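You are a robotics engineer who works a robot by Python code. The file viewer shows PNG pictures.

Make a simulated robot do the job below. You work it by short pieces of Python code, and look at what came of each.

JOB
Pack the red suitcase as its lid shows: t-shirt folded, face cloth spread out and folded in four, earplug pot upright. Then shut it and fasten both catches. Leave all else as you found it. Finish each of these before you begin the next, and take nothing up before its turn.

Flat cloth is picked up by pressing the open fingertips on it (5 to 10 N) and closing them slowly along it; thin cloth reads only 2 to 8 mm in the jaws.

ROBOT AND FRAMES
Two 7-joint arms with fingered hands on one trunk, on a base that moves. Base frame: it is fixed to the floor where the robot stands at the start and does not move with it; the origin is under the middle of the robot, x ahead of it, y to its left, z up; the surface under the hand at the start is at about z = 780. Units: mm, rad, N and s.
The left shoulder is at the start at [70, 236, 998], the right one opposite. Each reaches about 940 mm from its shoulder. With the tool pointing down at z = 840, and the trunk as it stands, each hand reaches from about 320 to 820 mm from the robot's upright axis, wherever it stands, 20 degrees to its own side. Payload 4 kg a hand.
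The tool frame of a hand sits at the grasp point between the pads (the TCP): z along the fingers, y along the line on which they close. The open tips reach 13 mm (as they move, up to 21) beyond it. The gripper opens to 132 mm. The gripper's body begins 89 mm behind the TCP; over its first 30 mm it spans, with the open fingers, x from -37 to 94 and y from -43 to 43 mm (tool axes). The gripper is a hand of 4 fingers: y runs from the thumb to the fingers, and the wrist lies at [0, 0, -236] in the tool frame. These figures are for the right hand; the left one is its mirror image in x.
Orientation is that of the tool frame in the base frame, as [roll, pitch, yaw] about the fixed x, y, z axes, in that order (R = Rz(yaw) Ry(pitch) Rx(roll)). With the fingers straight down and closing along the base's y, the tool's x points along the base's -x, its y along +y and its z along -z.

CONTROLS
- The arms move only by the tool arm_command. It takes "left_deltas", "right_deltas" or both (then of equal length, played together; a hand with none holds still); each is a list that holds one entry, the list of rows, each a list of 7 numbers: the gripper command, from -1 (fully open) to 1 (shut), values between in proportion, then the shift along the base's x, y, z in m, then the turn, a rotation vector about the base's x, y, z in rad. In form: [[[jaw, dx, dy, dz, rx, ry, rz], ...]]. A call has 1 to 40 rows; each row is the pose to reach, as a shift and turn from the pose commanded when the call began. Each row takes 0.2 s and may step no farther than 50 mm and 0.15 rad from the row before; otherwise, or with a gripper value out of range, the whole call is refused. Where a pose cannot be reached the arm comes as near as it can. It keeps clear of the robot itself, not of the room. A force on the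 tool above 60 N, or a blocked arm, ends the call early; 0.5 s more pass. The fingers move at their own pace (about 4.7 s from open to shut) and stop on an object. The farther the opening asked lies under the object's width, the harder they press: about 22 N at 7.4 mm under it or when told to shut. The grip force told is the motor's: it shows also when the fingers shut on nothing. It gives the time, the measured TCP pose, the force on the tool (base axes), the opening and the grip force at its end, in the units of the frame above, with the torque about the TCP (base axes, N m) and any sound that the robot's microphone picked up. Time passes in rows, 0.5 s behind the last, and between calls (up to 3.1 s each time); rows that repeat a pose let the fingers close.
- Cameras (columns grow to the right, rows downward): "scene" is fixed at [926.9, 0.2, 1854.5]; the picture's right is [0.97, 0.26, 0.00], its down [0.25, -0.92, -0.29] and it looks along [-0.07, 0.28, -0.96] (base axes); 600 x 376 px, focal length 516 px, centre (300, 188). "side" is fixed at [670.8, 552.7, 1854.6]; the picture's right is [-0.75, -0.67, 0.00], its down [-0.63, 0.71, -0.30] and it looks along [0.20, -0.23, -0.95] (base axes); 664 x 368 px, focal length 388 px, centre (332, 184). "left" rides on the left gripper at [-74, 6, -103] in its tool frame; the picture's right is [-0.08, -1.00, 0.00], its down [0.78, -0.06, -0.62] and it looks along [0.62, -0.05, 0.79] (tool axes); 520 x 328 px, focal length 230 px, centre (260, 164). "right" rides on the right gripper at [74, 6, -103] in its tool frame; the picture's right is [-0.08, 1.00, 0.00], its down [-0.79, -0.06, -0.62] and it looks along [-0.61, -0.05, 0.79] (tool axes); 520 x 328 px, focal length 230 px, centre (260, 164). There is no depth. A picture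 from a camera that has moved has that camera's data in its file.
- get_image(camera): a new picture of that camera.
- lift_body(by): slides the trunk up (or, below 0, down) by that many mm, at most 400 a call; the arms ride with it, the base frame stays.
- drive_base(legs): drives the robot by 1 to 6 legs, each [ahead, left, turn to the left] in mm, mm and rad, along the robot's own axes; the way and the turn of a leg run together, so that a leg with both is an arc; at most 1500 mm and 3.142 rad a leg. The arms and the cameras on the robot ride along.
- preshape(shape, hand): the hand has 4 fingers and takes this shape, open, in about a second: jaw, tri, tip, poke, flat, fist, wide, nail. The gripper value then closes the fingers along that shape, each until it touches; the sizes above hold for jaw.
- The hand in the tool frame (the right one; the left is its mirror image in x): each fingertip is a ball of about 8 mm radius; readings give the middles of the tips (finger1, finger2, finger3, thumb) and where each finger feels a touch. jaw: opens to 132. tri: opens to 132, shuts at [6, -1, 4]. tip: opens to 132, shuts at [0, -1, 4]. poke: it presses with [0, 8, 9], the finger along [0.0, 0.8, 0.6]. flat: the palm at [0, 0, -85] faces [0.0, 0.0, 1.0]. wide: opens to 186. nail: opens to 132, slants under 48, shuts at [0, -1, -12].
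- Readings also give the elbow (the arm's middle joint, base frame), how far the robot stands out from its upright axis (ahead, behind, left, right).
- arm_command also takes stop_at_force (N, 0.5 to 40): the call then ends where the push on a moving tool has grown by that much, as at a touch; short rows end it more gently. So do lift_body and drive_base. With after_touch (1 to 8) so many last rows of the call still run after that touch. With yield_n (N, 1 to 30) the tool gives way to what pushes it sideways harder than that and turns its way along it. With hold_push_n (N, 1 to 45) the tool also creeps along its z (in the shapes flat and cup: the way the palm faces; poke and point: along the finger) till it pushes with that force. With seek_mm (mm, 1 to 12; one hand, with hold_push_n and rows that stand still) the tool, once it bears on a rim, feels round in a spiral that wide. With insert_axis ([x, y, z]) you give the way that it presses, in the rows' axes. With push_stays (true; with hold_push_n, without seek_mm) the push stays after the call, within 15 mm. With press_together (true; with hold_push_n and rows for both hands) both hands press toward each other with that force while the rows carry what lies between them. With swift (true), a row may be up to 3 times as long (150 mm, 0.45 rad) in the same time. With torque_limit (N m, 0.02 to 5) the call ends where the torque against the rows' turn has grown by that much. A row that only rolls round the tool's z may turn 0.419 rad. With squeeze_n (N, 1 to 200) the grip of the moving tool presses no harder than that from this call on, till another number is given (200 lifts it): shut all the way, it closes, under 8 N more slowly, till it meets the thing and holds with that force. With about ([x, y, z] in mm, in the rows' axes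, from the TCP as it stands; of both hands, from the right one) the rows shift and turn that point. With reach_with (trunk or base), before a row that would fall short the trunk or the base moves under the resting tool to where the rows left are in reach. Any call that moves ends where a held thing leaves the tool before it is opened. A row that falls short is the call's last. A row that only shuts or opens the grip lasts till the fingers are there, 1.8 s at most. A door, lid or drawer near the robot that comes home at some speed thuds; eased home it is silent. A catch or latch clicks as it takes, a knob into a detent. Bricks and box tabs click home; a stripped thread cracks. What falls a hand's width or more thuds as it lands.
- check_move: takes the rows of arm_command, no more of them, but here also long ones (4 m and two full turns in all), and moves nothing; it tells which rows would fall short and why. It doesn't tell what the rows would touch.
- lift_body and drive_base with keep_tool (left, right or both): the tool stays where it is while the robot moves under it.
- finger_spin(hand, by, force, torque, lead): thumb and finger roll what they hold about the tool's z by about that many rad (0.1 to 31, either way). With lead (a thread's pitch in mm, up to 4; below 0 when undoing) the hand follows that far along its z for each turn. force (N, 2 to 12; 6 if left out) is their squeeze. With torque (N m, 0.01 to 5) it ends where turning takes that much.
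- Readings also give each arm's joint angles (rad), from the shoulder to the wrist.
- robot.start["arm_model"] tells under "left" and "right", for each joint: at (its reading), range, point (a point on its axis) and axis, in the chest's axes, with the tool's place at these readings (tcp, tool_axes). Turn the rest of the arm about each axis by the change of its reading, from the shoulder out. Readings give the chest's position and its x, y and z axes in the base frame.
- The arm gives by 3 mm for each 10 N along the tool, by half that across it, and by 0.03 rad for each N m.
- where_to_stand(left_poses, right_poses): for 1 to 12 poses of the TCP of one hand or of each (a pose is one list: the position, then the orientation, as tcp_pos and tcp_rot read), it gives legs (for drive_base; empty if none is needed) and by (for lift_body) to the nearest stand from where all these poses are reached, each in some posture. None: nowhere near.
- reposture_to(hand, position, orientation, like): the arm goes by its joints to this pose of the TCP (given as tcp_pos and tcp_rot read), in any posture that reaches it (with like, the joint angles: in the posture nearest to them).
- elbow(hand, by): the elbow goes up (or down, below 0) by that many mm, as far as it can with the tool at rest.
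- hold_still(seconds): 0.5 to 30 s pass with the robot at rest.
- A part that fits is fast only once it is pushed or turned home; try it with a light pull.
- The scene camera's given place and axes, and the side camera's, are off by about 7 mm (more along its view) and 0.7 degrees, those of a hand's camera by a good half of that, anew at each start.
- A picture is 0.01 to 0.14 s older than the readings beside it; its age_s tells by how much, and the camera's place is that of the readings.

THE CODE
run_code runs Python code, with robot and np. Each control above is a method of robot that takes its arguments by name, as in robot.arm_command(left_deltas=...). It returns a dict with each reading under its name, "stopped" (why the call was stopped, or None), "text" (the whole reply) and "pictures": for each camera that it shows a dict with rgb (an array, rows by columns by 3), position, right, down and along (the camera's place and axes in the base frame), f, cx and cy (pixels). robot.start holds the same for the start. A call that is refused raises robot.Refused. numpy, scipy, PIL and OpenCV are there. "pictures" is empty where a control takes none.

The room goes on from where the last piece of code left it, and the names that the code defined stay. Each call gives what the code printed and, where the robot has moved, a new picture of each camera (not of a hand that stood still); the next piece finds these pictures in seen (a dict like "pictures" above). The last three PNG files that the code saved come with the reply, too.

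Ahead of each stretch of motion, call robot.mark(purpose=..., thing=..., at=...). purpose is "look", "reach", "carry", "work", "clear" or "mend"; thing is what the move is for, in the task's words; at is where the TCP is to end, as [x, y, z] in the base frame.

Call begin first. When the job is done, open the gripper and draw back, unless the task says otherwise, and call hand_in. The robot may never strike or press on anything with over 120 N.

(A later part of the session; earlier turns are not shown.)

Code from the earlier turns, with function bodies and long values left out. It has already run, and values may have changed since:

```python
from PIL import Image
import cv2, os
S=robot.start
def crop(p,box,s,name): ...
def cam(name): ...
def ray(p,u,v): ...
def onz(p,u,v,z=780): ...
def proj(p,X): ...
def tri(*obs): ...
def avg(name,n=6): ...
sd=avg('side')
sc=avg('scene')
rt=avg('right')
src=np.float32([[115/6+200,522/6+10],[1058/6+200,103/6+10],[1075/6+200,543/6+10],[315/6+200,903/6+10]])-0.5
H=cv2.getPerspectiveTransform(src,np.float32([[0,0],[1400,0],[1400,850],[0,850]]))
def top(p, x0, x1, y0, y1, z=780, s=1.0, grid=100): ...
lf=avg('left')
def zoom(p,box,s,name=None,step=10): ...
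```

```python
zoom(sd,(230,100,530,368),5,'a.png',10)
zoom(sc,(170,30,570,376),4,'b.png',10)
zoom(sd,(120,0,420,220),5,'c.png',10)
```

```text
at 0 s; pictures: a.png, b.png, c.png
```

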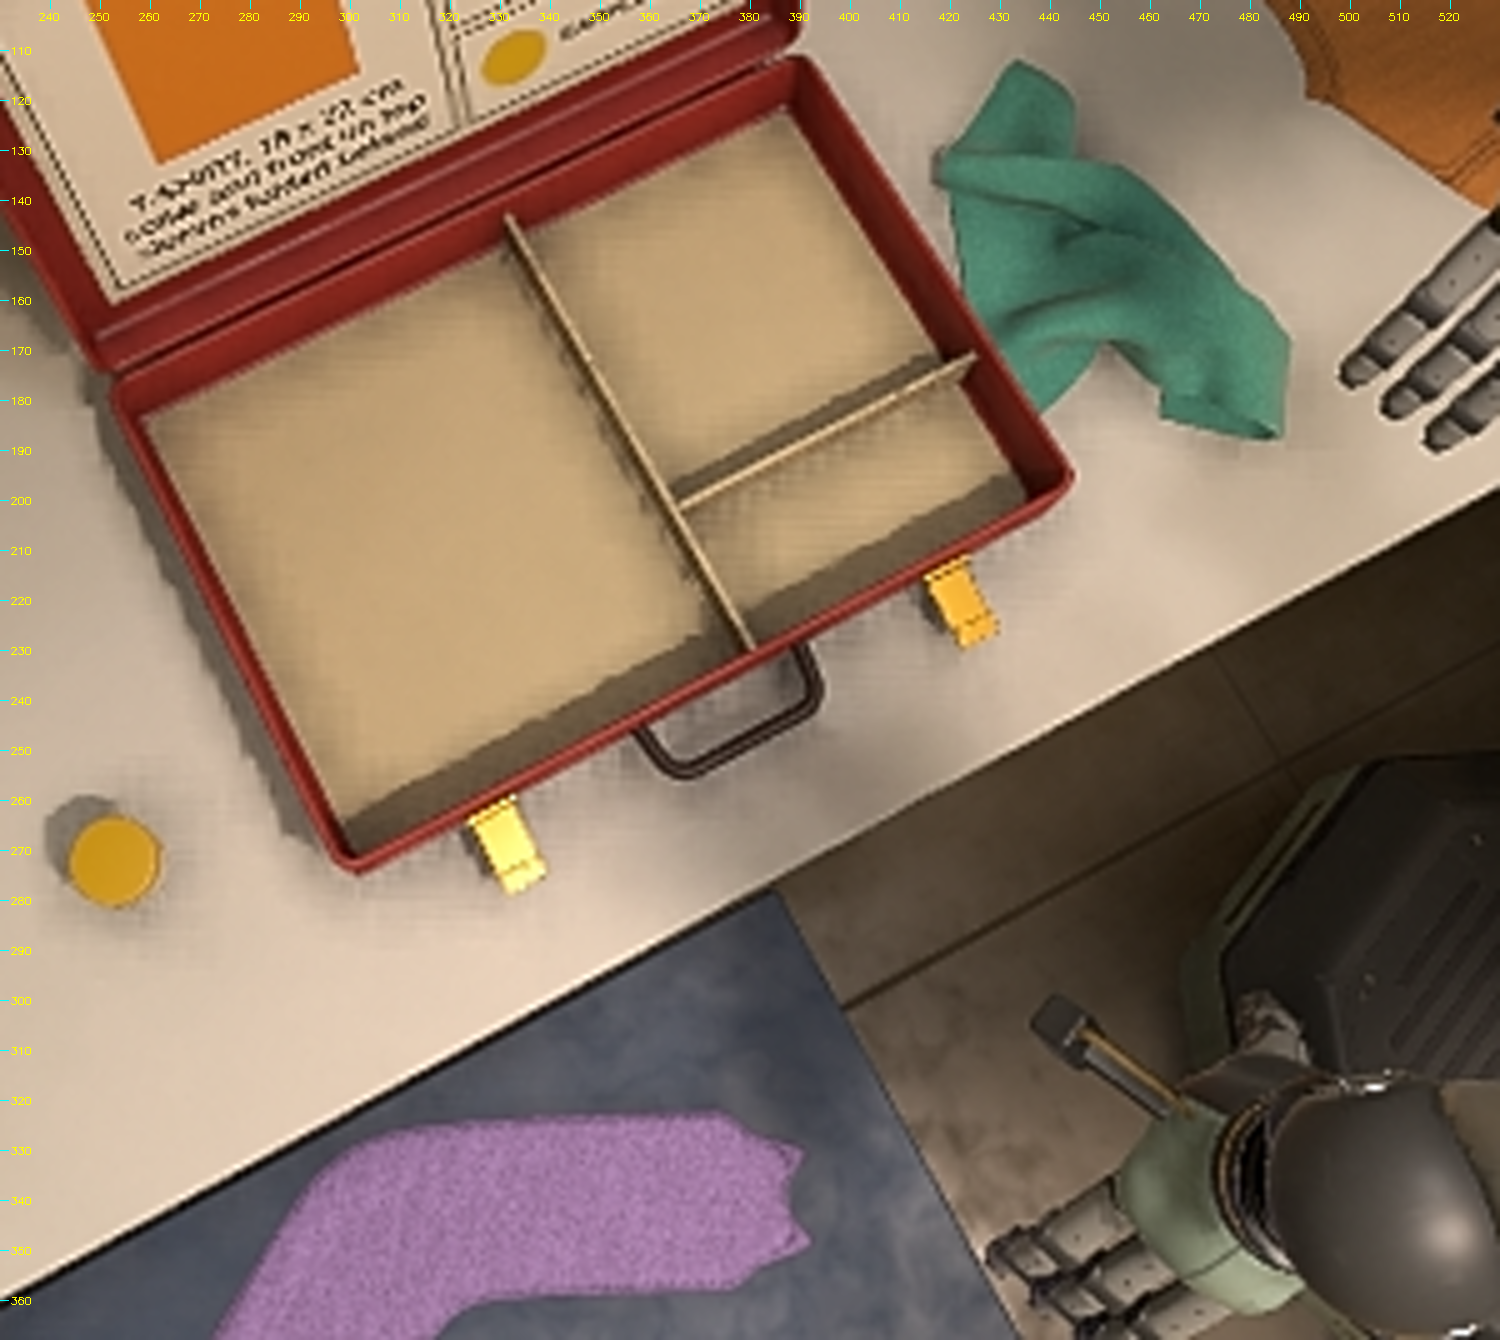

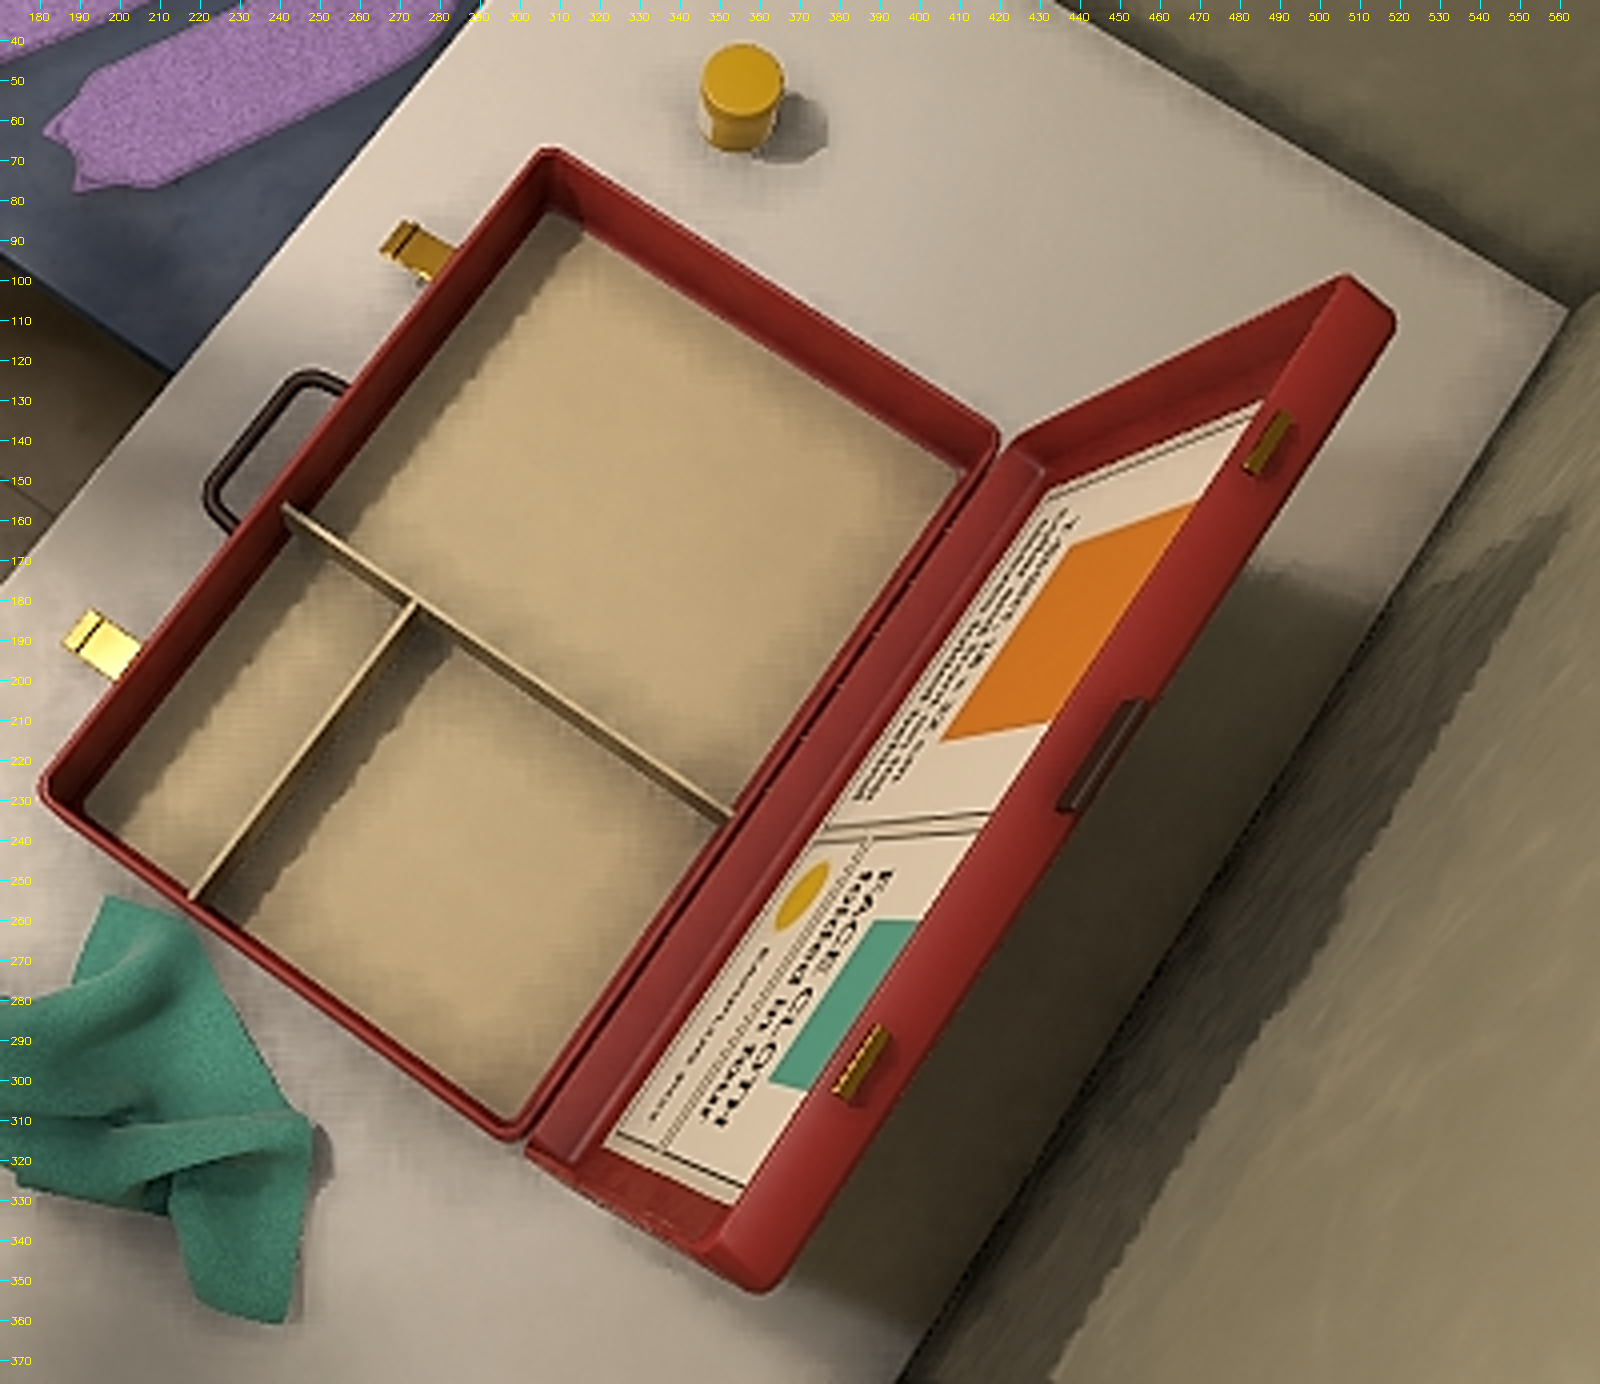

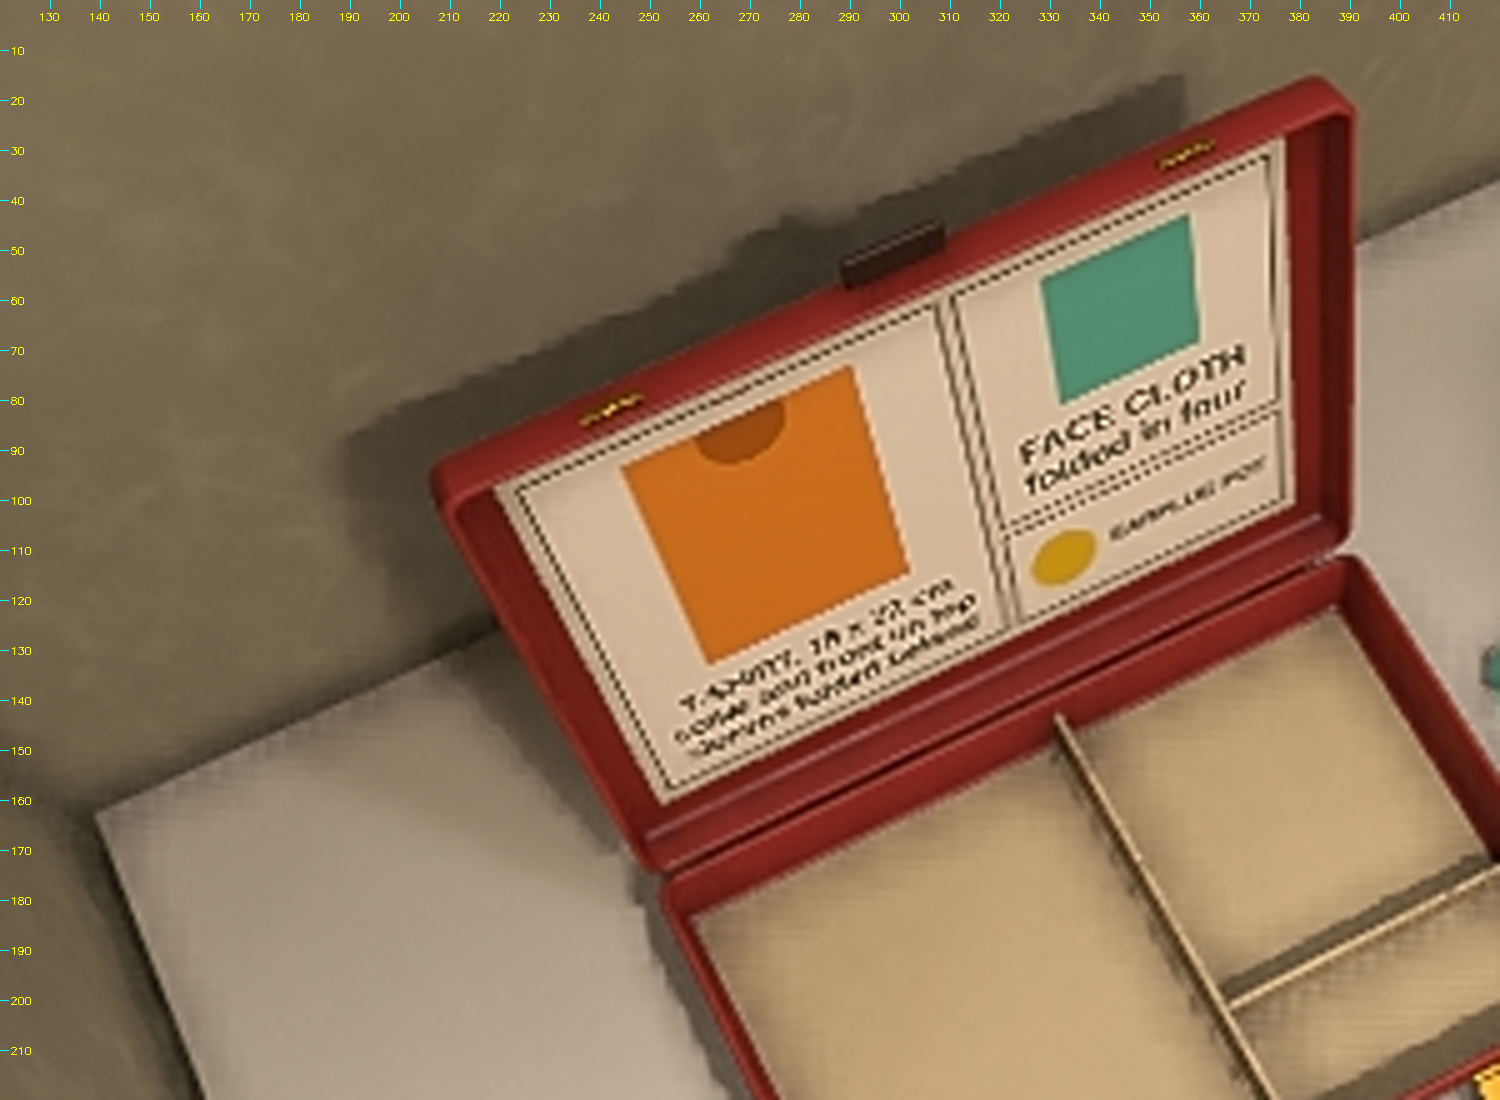

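```python
from scipy.spatial.transform import Rotation as Ro
from scipy.optimize import least_squares
A=lambda x,y:('side',230+x/5,100+y/5)
B=lambda x,y:('scene',170+x/4,30+y/4)
C=lambda x,y:('side',120+x/5,y/5)
Rr=lambda x,y:('right',x/3,y/3)
Ll=lambda x,y:('left',x/3,y/3)
Sc=lambda x,y:('scene',x/4,y/4)
Sb=lambda x,y:('side',400+x/5,y/5)
PTS={
'clA':([Rr(874,303),Sc(662,1086),A(1161,418)],'t'),
'clB':([Rr(965,382),Sc(786,1016)],'t'),
'clC':([Rr(808,193),Sc(523,1110),A(1281,438)],None),
'colN':([Rr(487,419),Sb(457,596)],'t'),
'colF':([Rr(482,549),Sb(360,457)],'t'),
'slvFi':([Rr(197,637),Sb(491,153)],'t'),
'armF':([Rr(213,605),Sb(502,208)],'t'),
'junc':([A(677,511),B(418,602)],None),
'divF':([A(752,648),B(285,507)],None),
'divR':([A(974,355),B(191,897)],None),
'tcorner':([C(95,816),B(1568,311)],'t'),
'sock1':([A(803,1152),B(74,193)],None),
'sock2':([A(811,1242),B(43,131)],None),
'sock3':([Ll(517,274),Sc(552,205)],None),
'sock4':([Ll(460,325),Sc(527,145)],None),
'pot':([A(114,861),B(743,79)],None),
'cRtipR':([A(999,631),B(61,644)],None),
'cRtipL':([A(965,648),B(91,609)],None),
'cLtipR':([A(547,876),B(379,251)],None),
'cLtipL':([A(512,894),B(405,221)],None),
'or1':([C(708,665),B(1070,547)],None),
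'or2':([C(910,571),B(940,742)],None),
'gr1':([C(1060,405),B(874,921)],None),
'gr2':([C(1200,340),B(768,1081)],None),
'card':([C(1296,503),B(602,1146),Rr(873,777)],None),
'cardL':([C(662,804),B(1046,490)],None),
'keepL':([C(612,409),B(1268,443)],None),
'keepR':([C(1187,155),B(860,1062)],None),
'floorBR':([A(785,111),Rr(897,663)],None),
'rimFL':([A(352,872),B(548,149)],None),
'rimFR':([A(1073,478),B(40,790),Rr(1043,319)],None),
'rimBR':([A(801,58),B(513,1140)],None),
'rimBL':([A(112,385),B(998,437)],None),
'lidTR_in':([C(1354,112),B(705,1250)],None),
'lidTL_in':([C(442,513),B(1345,276)],None),
'tabTR':([C(941,221),B(1069,810)],None),
'tabTL':([C(839,263),B(1145,702)],None),
}
def toolR(rot): return Ro.from_euler('xyz',rot).as_matrix()
def tipw(S,h,i): return np.array(S[h+'_tcp_pos'])+toolR(S[h+'_tcp_rot'])@np.array(S[h+'_fingertips'][i])
KNOWN=[(tipw(S,'right',2),A(1357,370)),(tipw(S,'right',1),A(1400,402)),(tipw(S,'right',0),A(1442,436)),
 (tipw(S,'right',3),Sc(257,1266)),(tipw(S,'right',2),Sc(448,920)),(tipw(S,'left',3),Sc(381,358))]
cams0={'side':sd,'scene':sc,'right':rt,'left':lf}
names=list(cams0)
def adj(p,x):
    q=dict(p);R=Ro.from_rotvec(x[3:6]).as_matrix()
    q['position']=p['position']+x[:3]
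    for k in('right','down','along'):q[k]=R@p[k]
    return q
X0=np.array([tri(*[(cams0[c],u,v) for c,u,v in o])[0] for o,_ in PTS.values()])
def res(x):
    cs={n:adj(cams0[n],x[6*i:6*i+6]) for i,n in enumerate(names)}
    zt=x[24];P=x[25:].reshape(-1,3);r=[]
    for i,n in enumerate(names):
        s=(1 if i<2 else 0.65)
        r+=list(x[6*i:6*i+3]/(6*s))+list(x[6*i+3:6*i+6]/(0.009*s))
    r.append((zt-780)/4)
    for (k,(o,t)),X in zip(PTS.items(),P):
        w=0.5 if k[:3] not in('rim','lid','tab','clC') else 2.0
        for c,u,v in o:r+=list((proj(cs[c],X)-[u,v])/w)
        if t:r.append((X[2]-zt-2)/1.5)
    for X,(c,u,v) in KNOWN:r+=list((proj(cs[c],X)-[u,v])/1.8)
    return np.array(r)
sol=least_squares(res,np.r_[np.zeros(24),780,X0.ravel()],loss='soft_l1',x_scale='jac')
x=sol.x;print(sol.cost,x[24]);print(x[:24].reshape(4,6).round(4))
CAL={n:x[6*i:6*i+6].copy() for i,n in enumerate(names)}
P=dict(zip(PTS,x[25:].reshape(-1,3)))
for X,(c,u,v) in KNOWN: print(c,(proj(adj(cams0[c],CAL[c]),X)-[u,v]).round(1))
d=P['rimBL']-P['rimBR'];print(np.arctan2(-d[0],d[1]))
d=P['card']-P['cardL'];print(np.arctan2(d[0],-d[1]))
sdc=adj(sd,CAL['side']);scc=adj(sc,CAL['scene'])
a=onz(sdc,230,100+1295/5);b=onz(sdc,530,100+488/5);d=a-b;print('edge',np.arctan2(-d[0],d[1]))
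TH=np.arctan2(-d[0],d[1])
RT=Ro.from_euler('z',TH).as_matrix()
T=lambda X:np.asarray(X,float)@RT
W=lambda U:np.asarray(U,float)@RT.T
print(T(a),T(b))
for k in P:print(k,T(P[k]).round(0))
```

```text
20.97900572015874 781.6359712751218
[[ 1.1528e+00 -2.7944e+00  1.9023e+00  3.8000e-03  1.7000e-03 -5.0000e-04]
 [-7.0567e+00 -6.5601e+00  2.9708e+00 -1.4300e-02 -4.3000e-03 -5.0000e-04]
 [-8.4234e+00  8.6600e-02  3.0872e+00 -9.0000e-04  1.0000e-03 -1.2000e-03]
 [-1.3823e+00 -1.1745e+00  8.9800e-02 -8.0000e-04  1.0000e-03  6.0000e-04]]
side [ 1.1 -0.6]
side [ 0.8 -0.3]
side [ 0.8 -0.9]
scene [-1.4 -0.3]
scene [-1.5  0.1]
scene [ 1.4 -1.1]
-0.35783987896498026
-0.35685453223584984
edge -0.3686084373873794
[ 434.00976961 1045.79850753  780.        ] [434.00976961 114.47276562 780.        ]
clA [560. 266. 784.]
clB [589. 333. 784.]
clC [515. 216. 795.]
colN [691.  74. 784.]
colF [799.  74. 784.]
slvFi [ 951. -129.  784.]
armF [ 912. -112.  783.]
junc [631. 549. 817.]
divF [544. 550. 821.]
divR [633. 357. 822.]
tcorner [1048. 1078.  783.]
sock1 [303. 646. 757.]
sock2 [264. 665. 761.]
sock3 [178. 622. 786.]
sock4 [189. 621. 859.]
pot [598. 900. 828.]
cRtipR [492. 422. 809.]
cRtipL [493. 446. 812.]
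cLtipR [490. 703. 807.]
cLtipL [490. 725. 810.]
or1 [889. 723. 944.]
or2 [890. 608. 945.]
gr1 [ 908.  510. 1005.]
gr2 [ 908.  430. 1007.]
card [870. 377. 862.]
cardL [866. 776. 863.]
keepL [ 921.  718. 1135.]
keepR [ 923.  438. 1134.]
floorBR [809. 378. 807.]
rimFL [537. 794. 838.]
rimFR [537. 347. 805.]
rimBR [835. 356. 835.]
rimBL [830. 795. 844.]
lidTR_in [ 916.  356. 1124.]
lidTL_in [ 911.  800. 1127.]
tabTR [ 934.  553. 1143.]
tabTL [ 935.  602. 1144.]
at 0 s; pictures: none, as the robot has not moved
```

```python
TH=-0.360
RT=Ro.from_euler('z',TH).as_matrix()
def fx(name,p):
    return adj(p,CAL[name]) if name in('side','scene') else p
def tv(p,u0,u1,v0,v1,z=782,s=1.0,grid=50,name=None,lines=False,pts=()):
    us=u1-(np.arange(int((u1-u0)*s))+.5)/s;vs=v1-(np.arange(int((v1-v0)*s))+.5)/s
    V,U=np.meshgrid(vs,us)
    Pw=W(np.stack([U,V,np.full_like(U,z)],-1))
    uv=proj(p,Pw).astype(np.float32)-0.5
    uv[((Pw-p['position'])@p['along'])<1]=-100
    im=cv2.remap(p['rgb'],uv[...,0],uv[...,1],cv2.INTER_CUBIC)
    if grid:
        gu=np.arange(np.ceil(u0/grid)*grid,u1,grid);gv=np.arange(np.ceil(v0/grid)*grid,v1,grid)
        for x in gu:
            r=int((u1-x)*s);cv2.putText(im,str(int(x)),(2,r+4),0,0.45,(255,255,0),1)
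            for y in gv:
                c=int((v1-y)*s);cv2.drawMarker(im,(c,r),(0,255,255),cv2.MARKER_CROSS,7,1)
        for y in gv:
            c=int((v1-y)*s);cv2.putText(im,str(int(y)),(c-14,12),0,0.45,(255,255,0),1)
    for q in pts: cv2.circle(im,(int((v1-q[1])*s),int((u1-q[0])*s)),4,(255,0,255),1)
    if name:Image.fromarray(im).save(name)
    return im
tv(sdc,350,1100,-450,400,s=1.6,name='a.png')
tv(rt,350,1100,-450,400,s=1.6,name='b.png')
tv(scc,350,1100,150,1100,s=1.5,name='c.png')
for k,(x_,y_) in dict(hemF=(829,58),hemN=(1154,440),slvFo=(326,146),slvFi=(491,153),armF=(502,208),shF=(337,322),colF=(360,457),colN=(457,596),shN=(588,678),tabR1=(812,0),tabR2=(1312,585)).items():
    print(k,T(onz(sdc,400+x_/5,y_/5,783)).round(0))
# wall foot
for uv in[(230+1/5*0,0)]:pass
print(T(onz(sdc,400+703/5,963/5,0)),T(onz(sdc,400+752/5,1048/5,0)))
print(T(onz(lf,1545/3,55/3,0)),T(onz(lf,1260/3,355/3,0)))
print('base rear/left etc',T(onz(lf,1400/3,172/3,0)),T(onz(scc,462/4,402/4,0)))
```

```text
hemF [ 907. -384.  783.]
hemN [ 578. -381.  783.]
slvFo [1006.  -45.  783.]
slvFi [ 950. -138.  783.]
armF [ 911. -120.  783.]
shF [889.  24. 783.]
colF [800.  66. 783.]
colN [692.  68. 783.]
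shN [610.  29. 783.]
tabR1 [ 951. -403.  783.]
tabR2 [ 455. -399.  783.]
[ 431.34313971 -415.55539251    0.        ] [ 338.63407805 -405.34478219    0.        ]
[ 657.79705747 -395.22424795    0.        ] [ 182.51113693 -404.19293793    0.        ]
base rear/left etc [ 480.0623954  -353.75307913    0.        ] [-245.25013785  623.05379884    0.        ]
at 0 s; pictures: a.png, b.png, c.png
```

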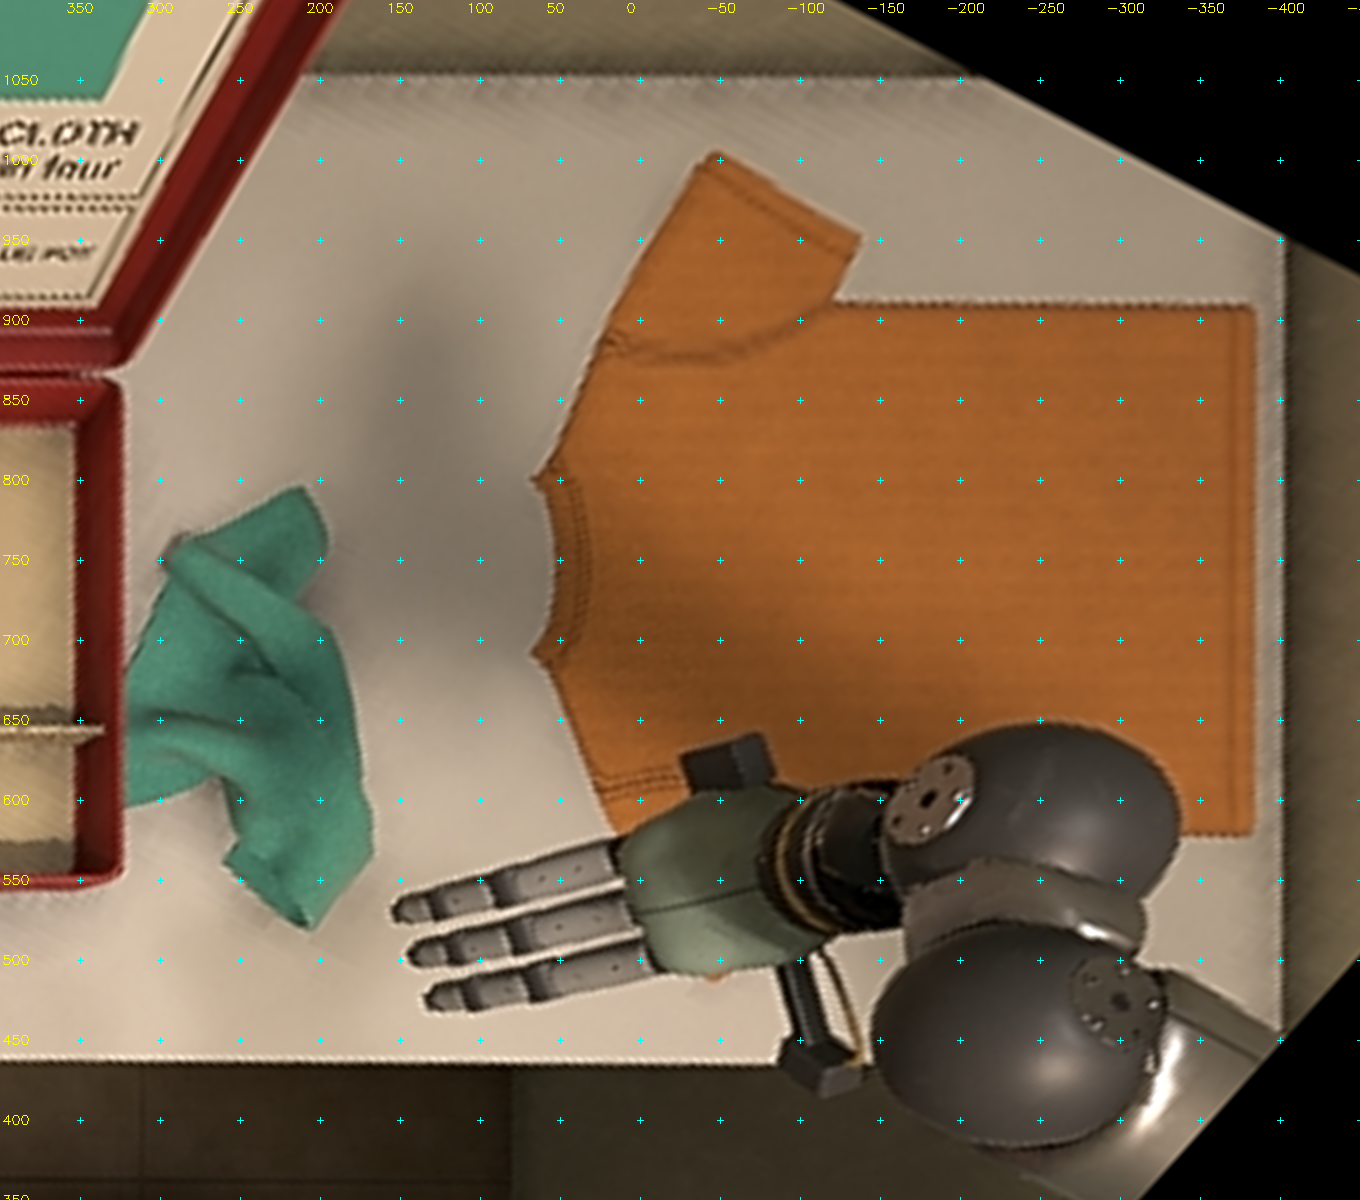

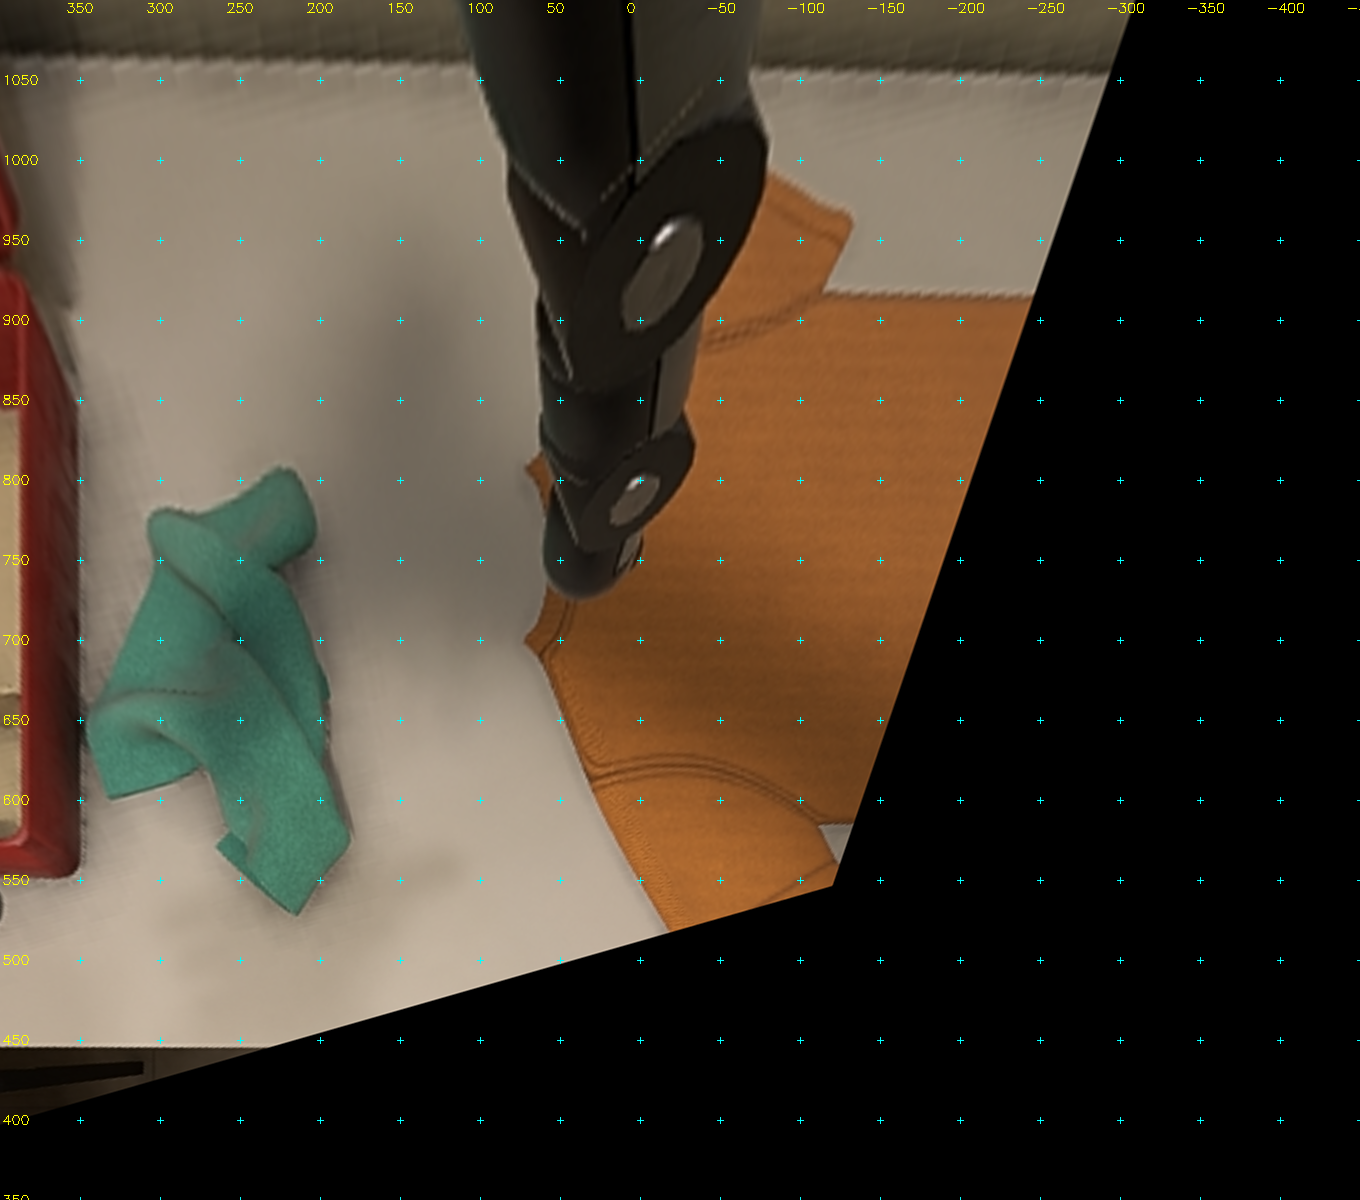

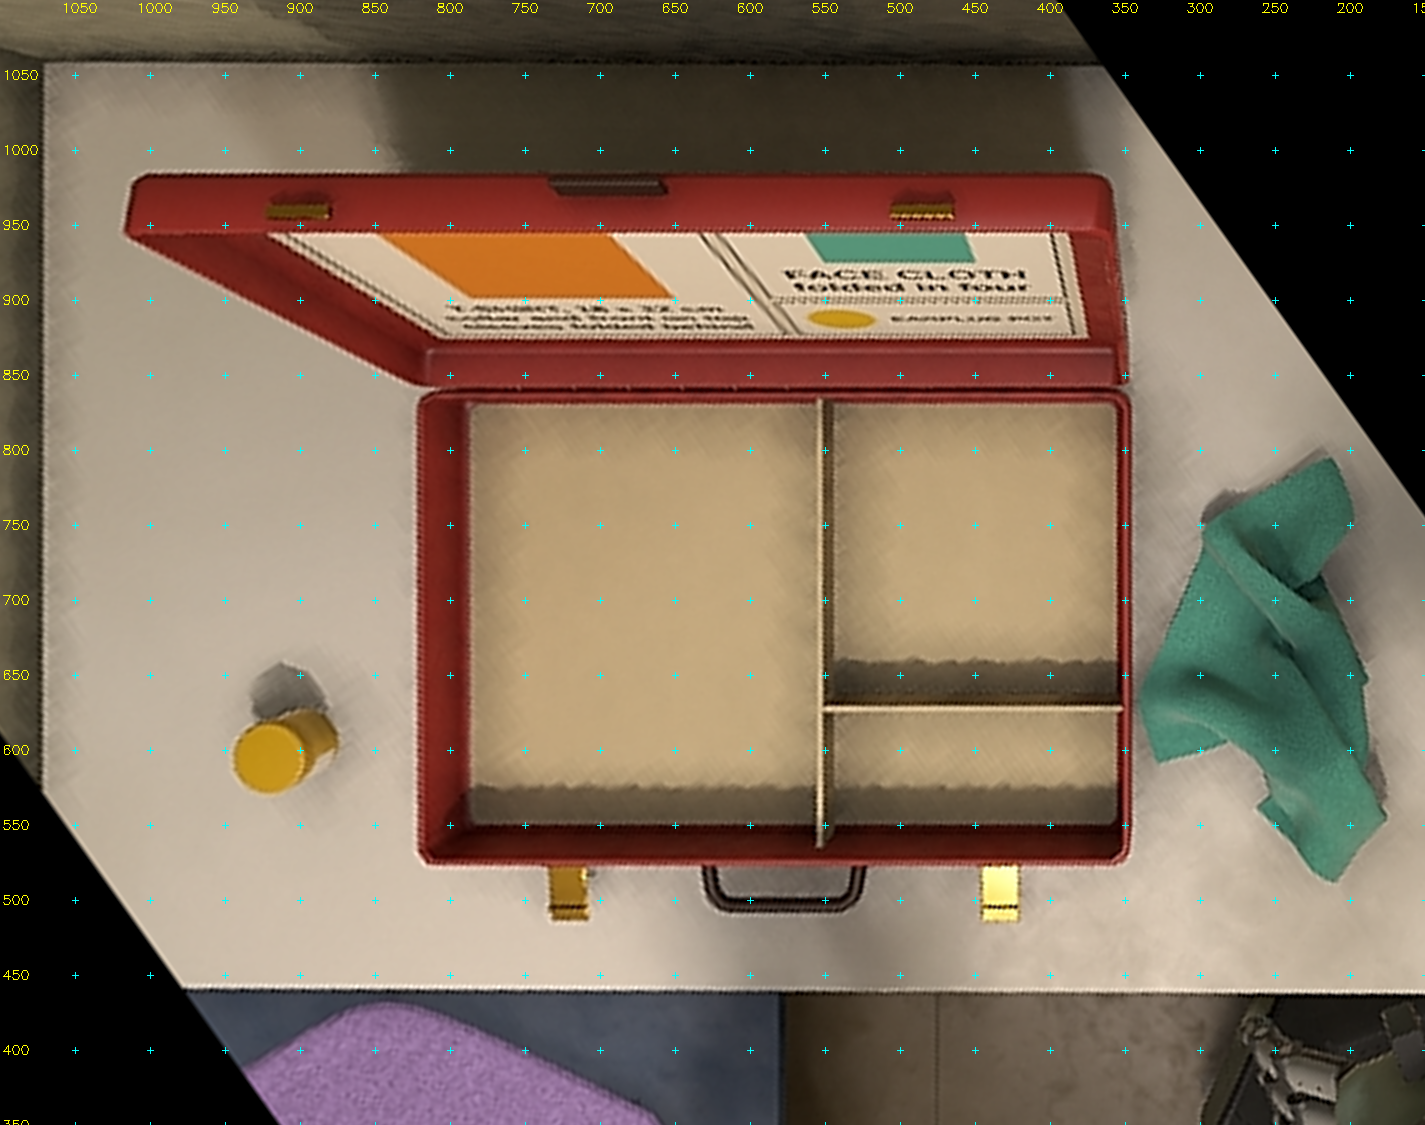

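```python
AM=S['arm_model']
def rod(a,t):
    K=np.array([[0,-a[2],a[1]],[a[2],0,-a[0]],[-a[1],a[0],0]]);return np.eye(3)+np.sin(t)*K+(1-np.cos(t))*K@K
for h in AM:
    m=AM[h];m['ax']=np.array(m['axis'])/np.linalg.norm(m['axis'],axis=1)[:,None];m['pt']=np.array(m['point']);m['rg']=np.array(m['range']);m['R0']=Ro.from_matrix(np.array(m['tool_axes']).T).as_matrix()
def fk(h,q):
    m=AM[h];R=np.eye(3);t=np.zeros(3);pts=[];axs=[]
    for i in range(7):
        p=R@m['pt'][i]+t;a=R@m['ax'][i];pts.append(p);axs.append(a)
        Q=rod(a,q[i]-m['at'][i]);R=Q@R;t=Q@(t-p)+p
    return R@np.array(m['tcp'])+t,R@m['R0'],np.array(pts),np.array(axs)
def ik(h,p,R,q0,it=60,null=0.0):
    m=AM[h];q=np.array(q0,float);lo,hi=m['rg'].T
    for k in range(it):
        x,Q,pts,axs=fk(h,q)
        e=np.r_[(p-x)/300,Ro.from_matrix(R@Q.T).as_rotvec()]
        if np.linalg.norm(e)<1e-3:break
        J=np.r_[np.cross(axs,x-pts).T/300,axs.T]
        act=np.ones(7)
        for _ in range(3):
            Ja=J*act;dq=Ja.T@np.linalg.solve(Ja@Ja.T+1e-3*np.eye(6),e)
            bad=((q<=lo+1e-6)&(dq<0))|((q>=hi-1e-6)&(dq>0))
            if not bad.any():break
            act[bad]=0
        q=np.clip(q+dq*min(1,0.4/max(1e-9,np.abs(dq).max())),lo,hi)
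    return q,np.linalg.norm(e)<3e-3
def Rz(a):return Ro.from_euler('z',a).as_matrix()
def tool(yaw,tilt=(0,0)):
    # table frame; yaw = direction of tool y (thumb->fingers) from +u; tilt = lean of the wrist toward (u,v) in rad
    y=np.array([np.cos(yaw),np.sin(yaw),0]);z=np.array([0,0,-1.]);R=np.c_[np.cross(y,z),y,z]
    return Ro.from_rotvec([-tilt[1],tilt[0],0]).as_matrix()@R
def inchest(stand,p,R):
    u,v,a,z=stand;Q=Rz(a);return Q.T@(np.array(p,float)-[u,v,z]),Q.T@R
def sols(h,stand,p,R,n=40,seed=0):
    rg=np.random.default_rng(seed);lo,hi=AM[h]['rg'].T;pc,Rc=inchest(stand,p,R);out=[]
    for i in range(n):
        q,ok=ik(h,pc,Rc,rg.uniform(lo,hi))
        if ok:
            pts=fk(h,q)[2]@Rz(stand[2]).T+[stand[0],stand[1],stand[3]];out.append((q,pts))
    return out
np.set_printoptions(precision=2,suppress=True,linewidth=160)
print(T(S['right_elbow']),T(S['right_tcp_pos']),T(S['left_tcp_pos']),T(S['left_elbow']))
for st in[(220,0,-0.15,1000),(220,0,-0.15,1200),(220,0,-0.15,1350)]:
  for p,R in[((900,-345,795),tool(np.pi,(0,0.0))),((590,-345,795),tool(np.pi,(0,0)))]:
    o=sols('right',st,p,R);o.sort(key=lambda a:a[1][3][1])
    print(st,p,len(o))
    for q,pts in o[::max(1,len(o)//6)]:print('  ',q,'el',pts[3].round(),'w5',pts[4].round())
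print(tool(np.pi))
```

```text
[ 313.1   -33.87 1258.8 ] [ 515.1   196.77 1023.  ] [263.13 532.64 975.9 ] [ -33.8   435.83 1290.  ]
(220, 0, -0.15, 1000) (900, -345, 795) 1
   [ 1.52 -0.09 -0.29  0.14  1.28 -1.87  1.83] el [ 599. -257. 1014.] w5 [ 881. -273. 1008.]
(220, 0, -0.15, 1000) (590, -345, 795) 11
   [-0.87  2.16  1.08  2.21 -1.44  0.36 -0.57] el [ 382. -542. 1127.] w5 [ 567. -330. 1105.]
   [ 2.28  0.98 -2.07  2.21 -1.44  0.36 -0.57] el [ 381. -541. 1128.] w5 [ 567. -330. 1105.]
   [ 2.32  0.97 -2.13  2.21 -1.4   0.37 -0.56] el [ 379. -539. 1136.] w5 [ 566. -330. 1104.]
   [ 2.32  0.97 -2.13  2.21 -1.4   0.37 -0.56] el [ 379. -538. 1137.] w5 [ 566. -330. 1104.]
   [ 2.61  0.8  -2.54  2.24 -1.09  0.45 -0.52] el [ 365. -502. 1205.] w5 [ 561. -328. 1102.]
   [-0.51  2.37  0.56  2.24 -1.04  0.46 -0.51] el [ 363. -496. 1214.] w5 [ 560. -328. 1102.]
   [-0.47  2.41  0.5   2.24 -0.98  0.47 -0.5 ] el [ 361. -485. 1227.] w5 [ 559. -328. 1101.]
   [-0.46  2.42  0.48  2.24 -0.96  0.47 -0.49] el [ 361. -482. 1230.] w5 [ 559. -328. 1101.]
   [-0.45  2.43  0.46  2.24 -0.94  0.47 -0.49] el [ 361. -479. 1234.] w5 [ 558. -328. 1101.]
   [-0.43  2.47  0.41  2.25 -0.88  0.48 -0.48] el [ 360. -469. 1244.] w5 [ 558. -328. 1101.]
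   [-0.38  2.57  0.31  2.25 -0.75  0.5  -0.45] el [ 359. -444. 1265.] w5 [ 556. -329. 1100.]
(220, 0, -0.15, 1200) (900, -345, 795) 4
   [ 0.93  0.   -0.02  0.77  0.08 -1.7   2.92] el [ 545. -288. 1018.] w5 [ 824. -328. 1021.]
   [ 0.95 -0.02 -0.06  0.73  0.37 -1.68  2.68] el [ 550. -282. 1024.] w5 [ 830. -310. 1022.]
   [ 0.95 -0.02 -0.07  0.72  0.39 -1.68  2.65] el [ 550. -281. 1025.] w5 [ 831. -308. 1023.]
   [ 1.03 -0.05 -0.07  0.57  0.72 -1.62  2.35] el [ 564. -270. 1049.] w5 [ 845. -289. 1028.]
(220, 0, -0.15, 1200) (590, -345, 795) 14
   [ 1.38  1.03 -1.65  2.07 -1.41 -0.2  -0.7 ] el [ 408. -553. 1159.] w5 [ 602. -355. 1108.]
   [ 1.29  1.03 -1.53  2.06 -1.46 -0.22 -0.71] el [ 404. -553. 1144.] w5 [ 603. -356. 1108.]
   [ 1.94  0.86 -2.41  2.11 -0.98 -0.05 -0.6 ] el [ 444. -527. 1267.] w5 [ 594. -347. 1110.]
   [-1.09  2.37  0.56  2.12 -0.84 -0.02 -0.56] el [ 457. -508. 1297.] w5 [ 591. -346. 1110.]
   [-1.06  2.4   0.51  2.12 -0.8  -0.01 -0.54] el [ 462. -501. 1306.] w5 [ 591. -345. 1110.]
   [-0.98  2.56  0.32  2.13 -0.59  0.03 -0.48] el [ 482. -464. 1341.] w5 [ 588. -344. 1110.]
   [-0.97  2.57  0.31  2.13 -0.58  0.03 -0.48] el [ 483. -463. 1343.] w5 [ 588. -344. 1110.]
(220, 0, -0.15, 1350) (900, -345, 795) 0
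(220, 0, -0.15, 1350) (590, -345, 795) 17
   [ 1.18  0.9  -1.85  1.77 -1.03 -0.35 -0.91] el [ 428. -528. 1251.] w5 [ 606. -366. 1105.]
   [ 0.53  0.83 -0.9   1.7  -1.44 -0.64 -1.13] el [ 358. -504. 1143.] w5 [ 610. -388. 1094.]
   [ 1.59  0.7  -2.5   1.82 -0.67 -0.18 -0.7 ] el [ 495. -492. 1330.] w5 [ 601. -354. 1109.]
   [ 1.62  0.66 -2.56  1.82 -0.62 -0.16 -0.67] el [ 503. -485. 1338.] w5 [ 600. -353. 1109.]
   [ 0.08  0.36 -0.47  1.7   1.47 -1.93  2.  ] el [ 290. -359. 1023.] w5 [ 559. -278. 1004.]
   [-0.09 -0.06  0.22  1.84 -0.24 -1.74  3.  ] el [ 252. -229. 1002.] w5 [ 513. -334. 1018.]
   [ 1.62 -0.37  2.56  1.82  0.6  -0.16  0.08] el [ 595. -185. 1342.] w5 [ 602. -344. 1109.]
   [ 1.62 -0.38  2.56  1.82  0.61 -0.16  0.08] el [ 594. -184. 1341.] w5 [ 602. -344. 1109.]
   [ 1.6  -0.4   2.53  1.82  0.64 -0.17  0.1 ] el [ 593. -177. 1336.] w5 [ 603. -344. 1109.]
[[-0. -1.  0.]
 [-1.  0.  0.]
 [ 0.  0. -1.]]
at 0 s; pictures: none, as the robot has not moved
```

```python
print(tri((lf,1027/3,268/3),(scc,268/4,797/4)),tri((lf,903/3,358/3),(scc,75/4,745/4)))
for z in(200,250,300):print(z,onz(lf,950/3,462/3,z),onz(lf,1120/3,468/3,z),onz(lf,1010/3,207/3,z),onz(lf,1178/3,225/3,z),onz(lf,862/3,320/3,z))
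QN={'right':np.array([0.4,0.15,0,1.3,0,-1.7,0]),'left':np.array([0.4,0.15,0,1.3,0,1.7,0])}
def best(h,st,p,R,q0=None,n=12):
    pc,Rc=inchest(st,p,R);lo,hi=AM[h]['rg'].T;rg=np.random.default_rng(1);bb=None
    q0=QN[h] if q0 is None else q0
    for i in range(n):
        q,ok=ik(h,pc,Rc,np.clip(q0+(rg.normal(0,0.35,7) if i else 0),lo,hi),it=40)
        if ok:
            c=np.linalg.norm(q-q0)+max(0,0.2-np.min(np.r_[q-lo,hi-q]))*5
            if bb is None or c<bb[0]:bb=(c,q)
    if bb is None:return None
    q=bb[1];return q,fk(h,q)[2]@Rz(st[2]).T+[st[0],st[1],st[3]]
o=sols('left',(250,0,-0.15,1300),(750,-70,795),tool(0),n=60)
for q,pts in o:print(q,pts[3].round())
```

```text
(array([283.46, 183.38, 538.13]), [44.1, 44.1]) (array([ 72.88, 215.09, 358.19]), [76.7, 76.7])
200 [-94.43 105.1  200.  ] [ -86.16 -162.61  200.  ] [286.53 116.74 200.  ] [280.56 -96.11 200.  ] [128.38 275.5  200.  ]
250 [-60.12 122.48 250.  ] [ -52.32 -130.    250.  ] [299.17 133.46 250.  ] [293.54 -67.29 250.  ] [150.02 283.18 250.  ]
300 [-25.81 139.86 300.  ] [-18.48 -97.39 300.  ] [311.8  150.18 300.  ] [306.52 -38.46 300.  ] [171.66 290.87 300.  ]
[ 1.67 -0.08 -2.44  1.43 -0.7   0.21 -3.  ] [ 685.  122. 1311.]
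[ 1.68 -0.1  -2.47  1.44 -0.67  0.22 -2.98] [ 684.  117. 1315.]
[ 0.52 -0.07 -0.92  1.26  1.39 -1.95 -0.35] [ 531.  143. 1012.]
[ 1.28  0.14 -1.76  1.3  -1.27 -0.21  2.87] [ 682.  189. 1196.]
[ 1.19  0.15 -1.61  1.26 -1.36 -0.33  2.81] [ 674.  194. 1171.]
[ 1.29  0.14 -1.77  1.3  -1.26 -0.21  2.88] [ 683.  188. 1198.]
[ 1.32  0.13 -1.84  1.31 -1.22 -0.16  2.91] [ 686.  185. 1209.]
[ 1.29  0.14 -1.78  1.3  -1.26 -0.2   2.88] [ 683.  188. 1198.]
[ 0.44 -0.08 -0.81  1.35  1.09 -1.88 -0.14] [510. 147. 999.]
[ 1.31  0.13 -1.82  1.31 -1.24 -0.17  2.9 ] [ 685.  186. 1205.]
[ 1.16  0.15 -1.55  1.25 -1.39 -0.37  2.79] [ 670.  194. 1162.]
[ 1.68 -0.09 -2.47  1.44 -0.67  0.22 -2.98] [ 684.  118. 1315.]
[ 0.29 -0.13 -0.5   1.48  0.12 -1.8   0.54] [465. 143. 981.]
[ 0.29 -0.12 -0.53  1.48  0.22 -1.8   0.48] [468. 145. 981.]
[ 0.47 -0.08 -0.85  1.32  1.18 -1.89 -0.21] [ 516.  146. 1003.]
[ 1.67 -0.08 -2.45  1.43 -0.7   0.21 -3.  ] [ 685.  121. 1312.]
at 0 s; pictures: none, as the robot has not moved
```

```python
QN['left']=np.array([0.4,0.05,-0.3,1.3,0,-1.7,0]);QN['right']=np.array([0.4,0.15,0,1.3,0,-1.7,0])
def rep(st,L):
    print('STAND',st)
    for h,p,R in L:
        b=best(h,st,p,R,n=5)
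        print('  ',h,p,None if b is None else (b[0].round(2),b[1][3].round(),b[1][4].round()))
near=[('right',(585,-345,795),tool(0)),('right',(720,-345,805),tool(0,(0.2,0))),('left',(505,-60,795),tool(0)),('left',(660,-60,940),tool(0)),('left',(805,-60,805),tool(0,(0.2,0)))]
far=[('right',(905,-345,795),tool(0)),('right',(770,-345,805),tool(0,(-0.5,0))),('left',(985,-60,795),tool(0)),('left',(835,-60,940),tool(0,(-0.3,0))),('left',(685,-60,805),tool(0,(-0.5,0)))]
for st in[(150,-50,-0.2,1300),(120,-30,-0.3,1350),(200,-40,-0.3,1400)]:rep(st,near)
for st in[(330,-50,-0.25,1200),(330,-50,-0.3,1280)]:rep(st,far)
```

```text
STAND (150, -50, -0.2, 1300)
   right (585, -345, 795) (array([ 0.1 , -0.02, -0.06,  1.76, -0.07, -1.86, -0.08]), array([ 236., -299.,  958.]), array([ 510., -339., 1009.]))
   right (720, -345, 805) (array([ 0.66, -0.07, -0.1 ,  0.96, -0.04, -1.83, -0.05]), array([ 408., -318., 1047.]), array([ 689., -341., 1032.]))
   left (505, -60, 795) (array([-0.08,  0.15, -0.65,  2.02,  0.24, -1.88,  0.64]), array([268., 198., 954.]), array([ 445.,  -16., 1007.]))
   left (660, -60, 940) None
   left (805, -60, 805) (array([ 0.81, -0.16, -0.08,  0.69,  0.19, -1.7 ,  0.19]), array([ 516.,   57., 1088.]), array([ 775.,  -45., 1042.]))
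STAND (120, -30, -0.3, 1350)
   right (585, -345, 795) (array([ 0.24, -0.04, -0.13,  1.44, -0.09, -1.69, -0.08]), array([ 229., -292., 1021.]), array([ 507., -339., 1022.]))
   right (720, -345, 805) None
   left (505, -60, 795) (array([-0.09,  0.11, -0.56,  1.87,  0.3 , -1.74,  0.57]), array([ 257.,  196., 1003.]), array([ 440.,  -18., 1018.]))
   left (660, -60, 940) None
   left (805, -60, 805) None
STAND (200, -40, -0.3, 1400)
   right (585, -345, 795) (array([ 0.01, -0.  , -0.13,  1.58, -0.09, -1.6 , -0.08]), array([ 230., -292., 1053.]), array([ 507., -339., 1029.]))
   right (720, -345, 805) (array([ 0.62, -0.1 , -0.18,  0.74, -0.06, -1.57, -0.04]), array([ 423., -314., 1139.]), array([ 690., -342., 1052.]))
   left (505, -60, 795) (array([-0.22,  0.2 , -0.72,  1.88,  0.44, -1.58,  0.6 ]), array([ 298.,  226., 1060.]), array([ 440.,  -16., 1031.]))
   left (660, -60, 940) (array([ 0.08,  0.01, -0.34,  1.92,  0.08, -2.  ,  0.56]), array([ 385.,  139., 1057.]), array([ 599.,  -22., 1144.]))
   left (805, -60, 805) (array([ 0.58, -0.11, -0.03,  0.81,  0.2 , -1.58,  0.19]), array([ 528.,   63., 1130.]), array([ 776.,  -45., 1051.]))
STAND (330, -50, -0.25, 1200)
   right (905, -345, 795) (array([ 0.6 , -0.1 , -0.12,  1.33, -0.05, -1.94, -0.05]), array([ 560., -314.,  933.]), array([ 832., -341., 1003.]))
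   right (770, -345, 805) (array([-0.1 , -0.14, -0.01,  2.21, -0.09, -1.63, -0.2 ]), array([ 348., -248.,  855.]), array([ 591., -329.,  971.]))
   left (985, -60, 795) (array([ 0.62, -0.06, -0.19,  1.29,  0.2 , -1.93,  0.25]), array([668.,  79., 938.]), array([ 914.,  -42., 1004.]))
   left (835, -60, 940) None
   left (685, -60, 805) (array([ 0.2 ,  0.5 , -1.06,  2.4 , -0.21, -1.95,  1.55]), array([563., 278., 892.]), array([584.,  13., 986.]))
STAND (330, -50, -0.3, 1280)
   right (905, -345, 795) (array([ 0.59, -0.12, -0.17,  1.11, -0.05, -1.71, -0.04]), array([ 547., -315., 1012.]), array([ 827., -342., 1020.]))
   right (770, -345, 805) (array([-0.15, -0.11, -0.05,  2.02, -0.12, -1.39, -0.18]), array([ 318., -251.,  934.]), array([ 583., -331.,  988.]))
   left (985, -60, 795) (array([ 0.54, -0.04, -0.13,  1.2 ,  0.21, -1.75,  0.22]), array([ 655.,   76., 1000.]), array([ 910.,  -43., 1018.]))
   left (835, -60, 940) None
   left (685, -60, 805) (array([ 0.39,  0.65, -1.4 ,  2.25, -0.04, -1.74,  1.74]), array([ 630.,  295., 1009.]), array([ 590.,   16., 1007.]))
at 0 s; pictures: none, as the robot has not moved
```

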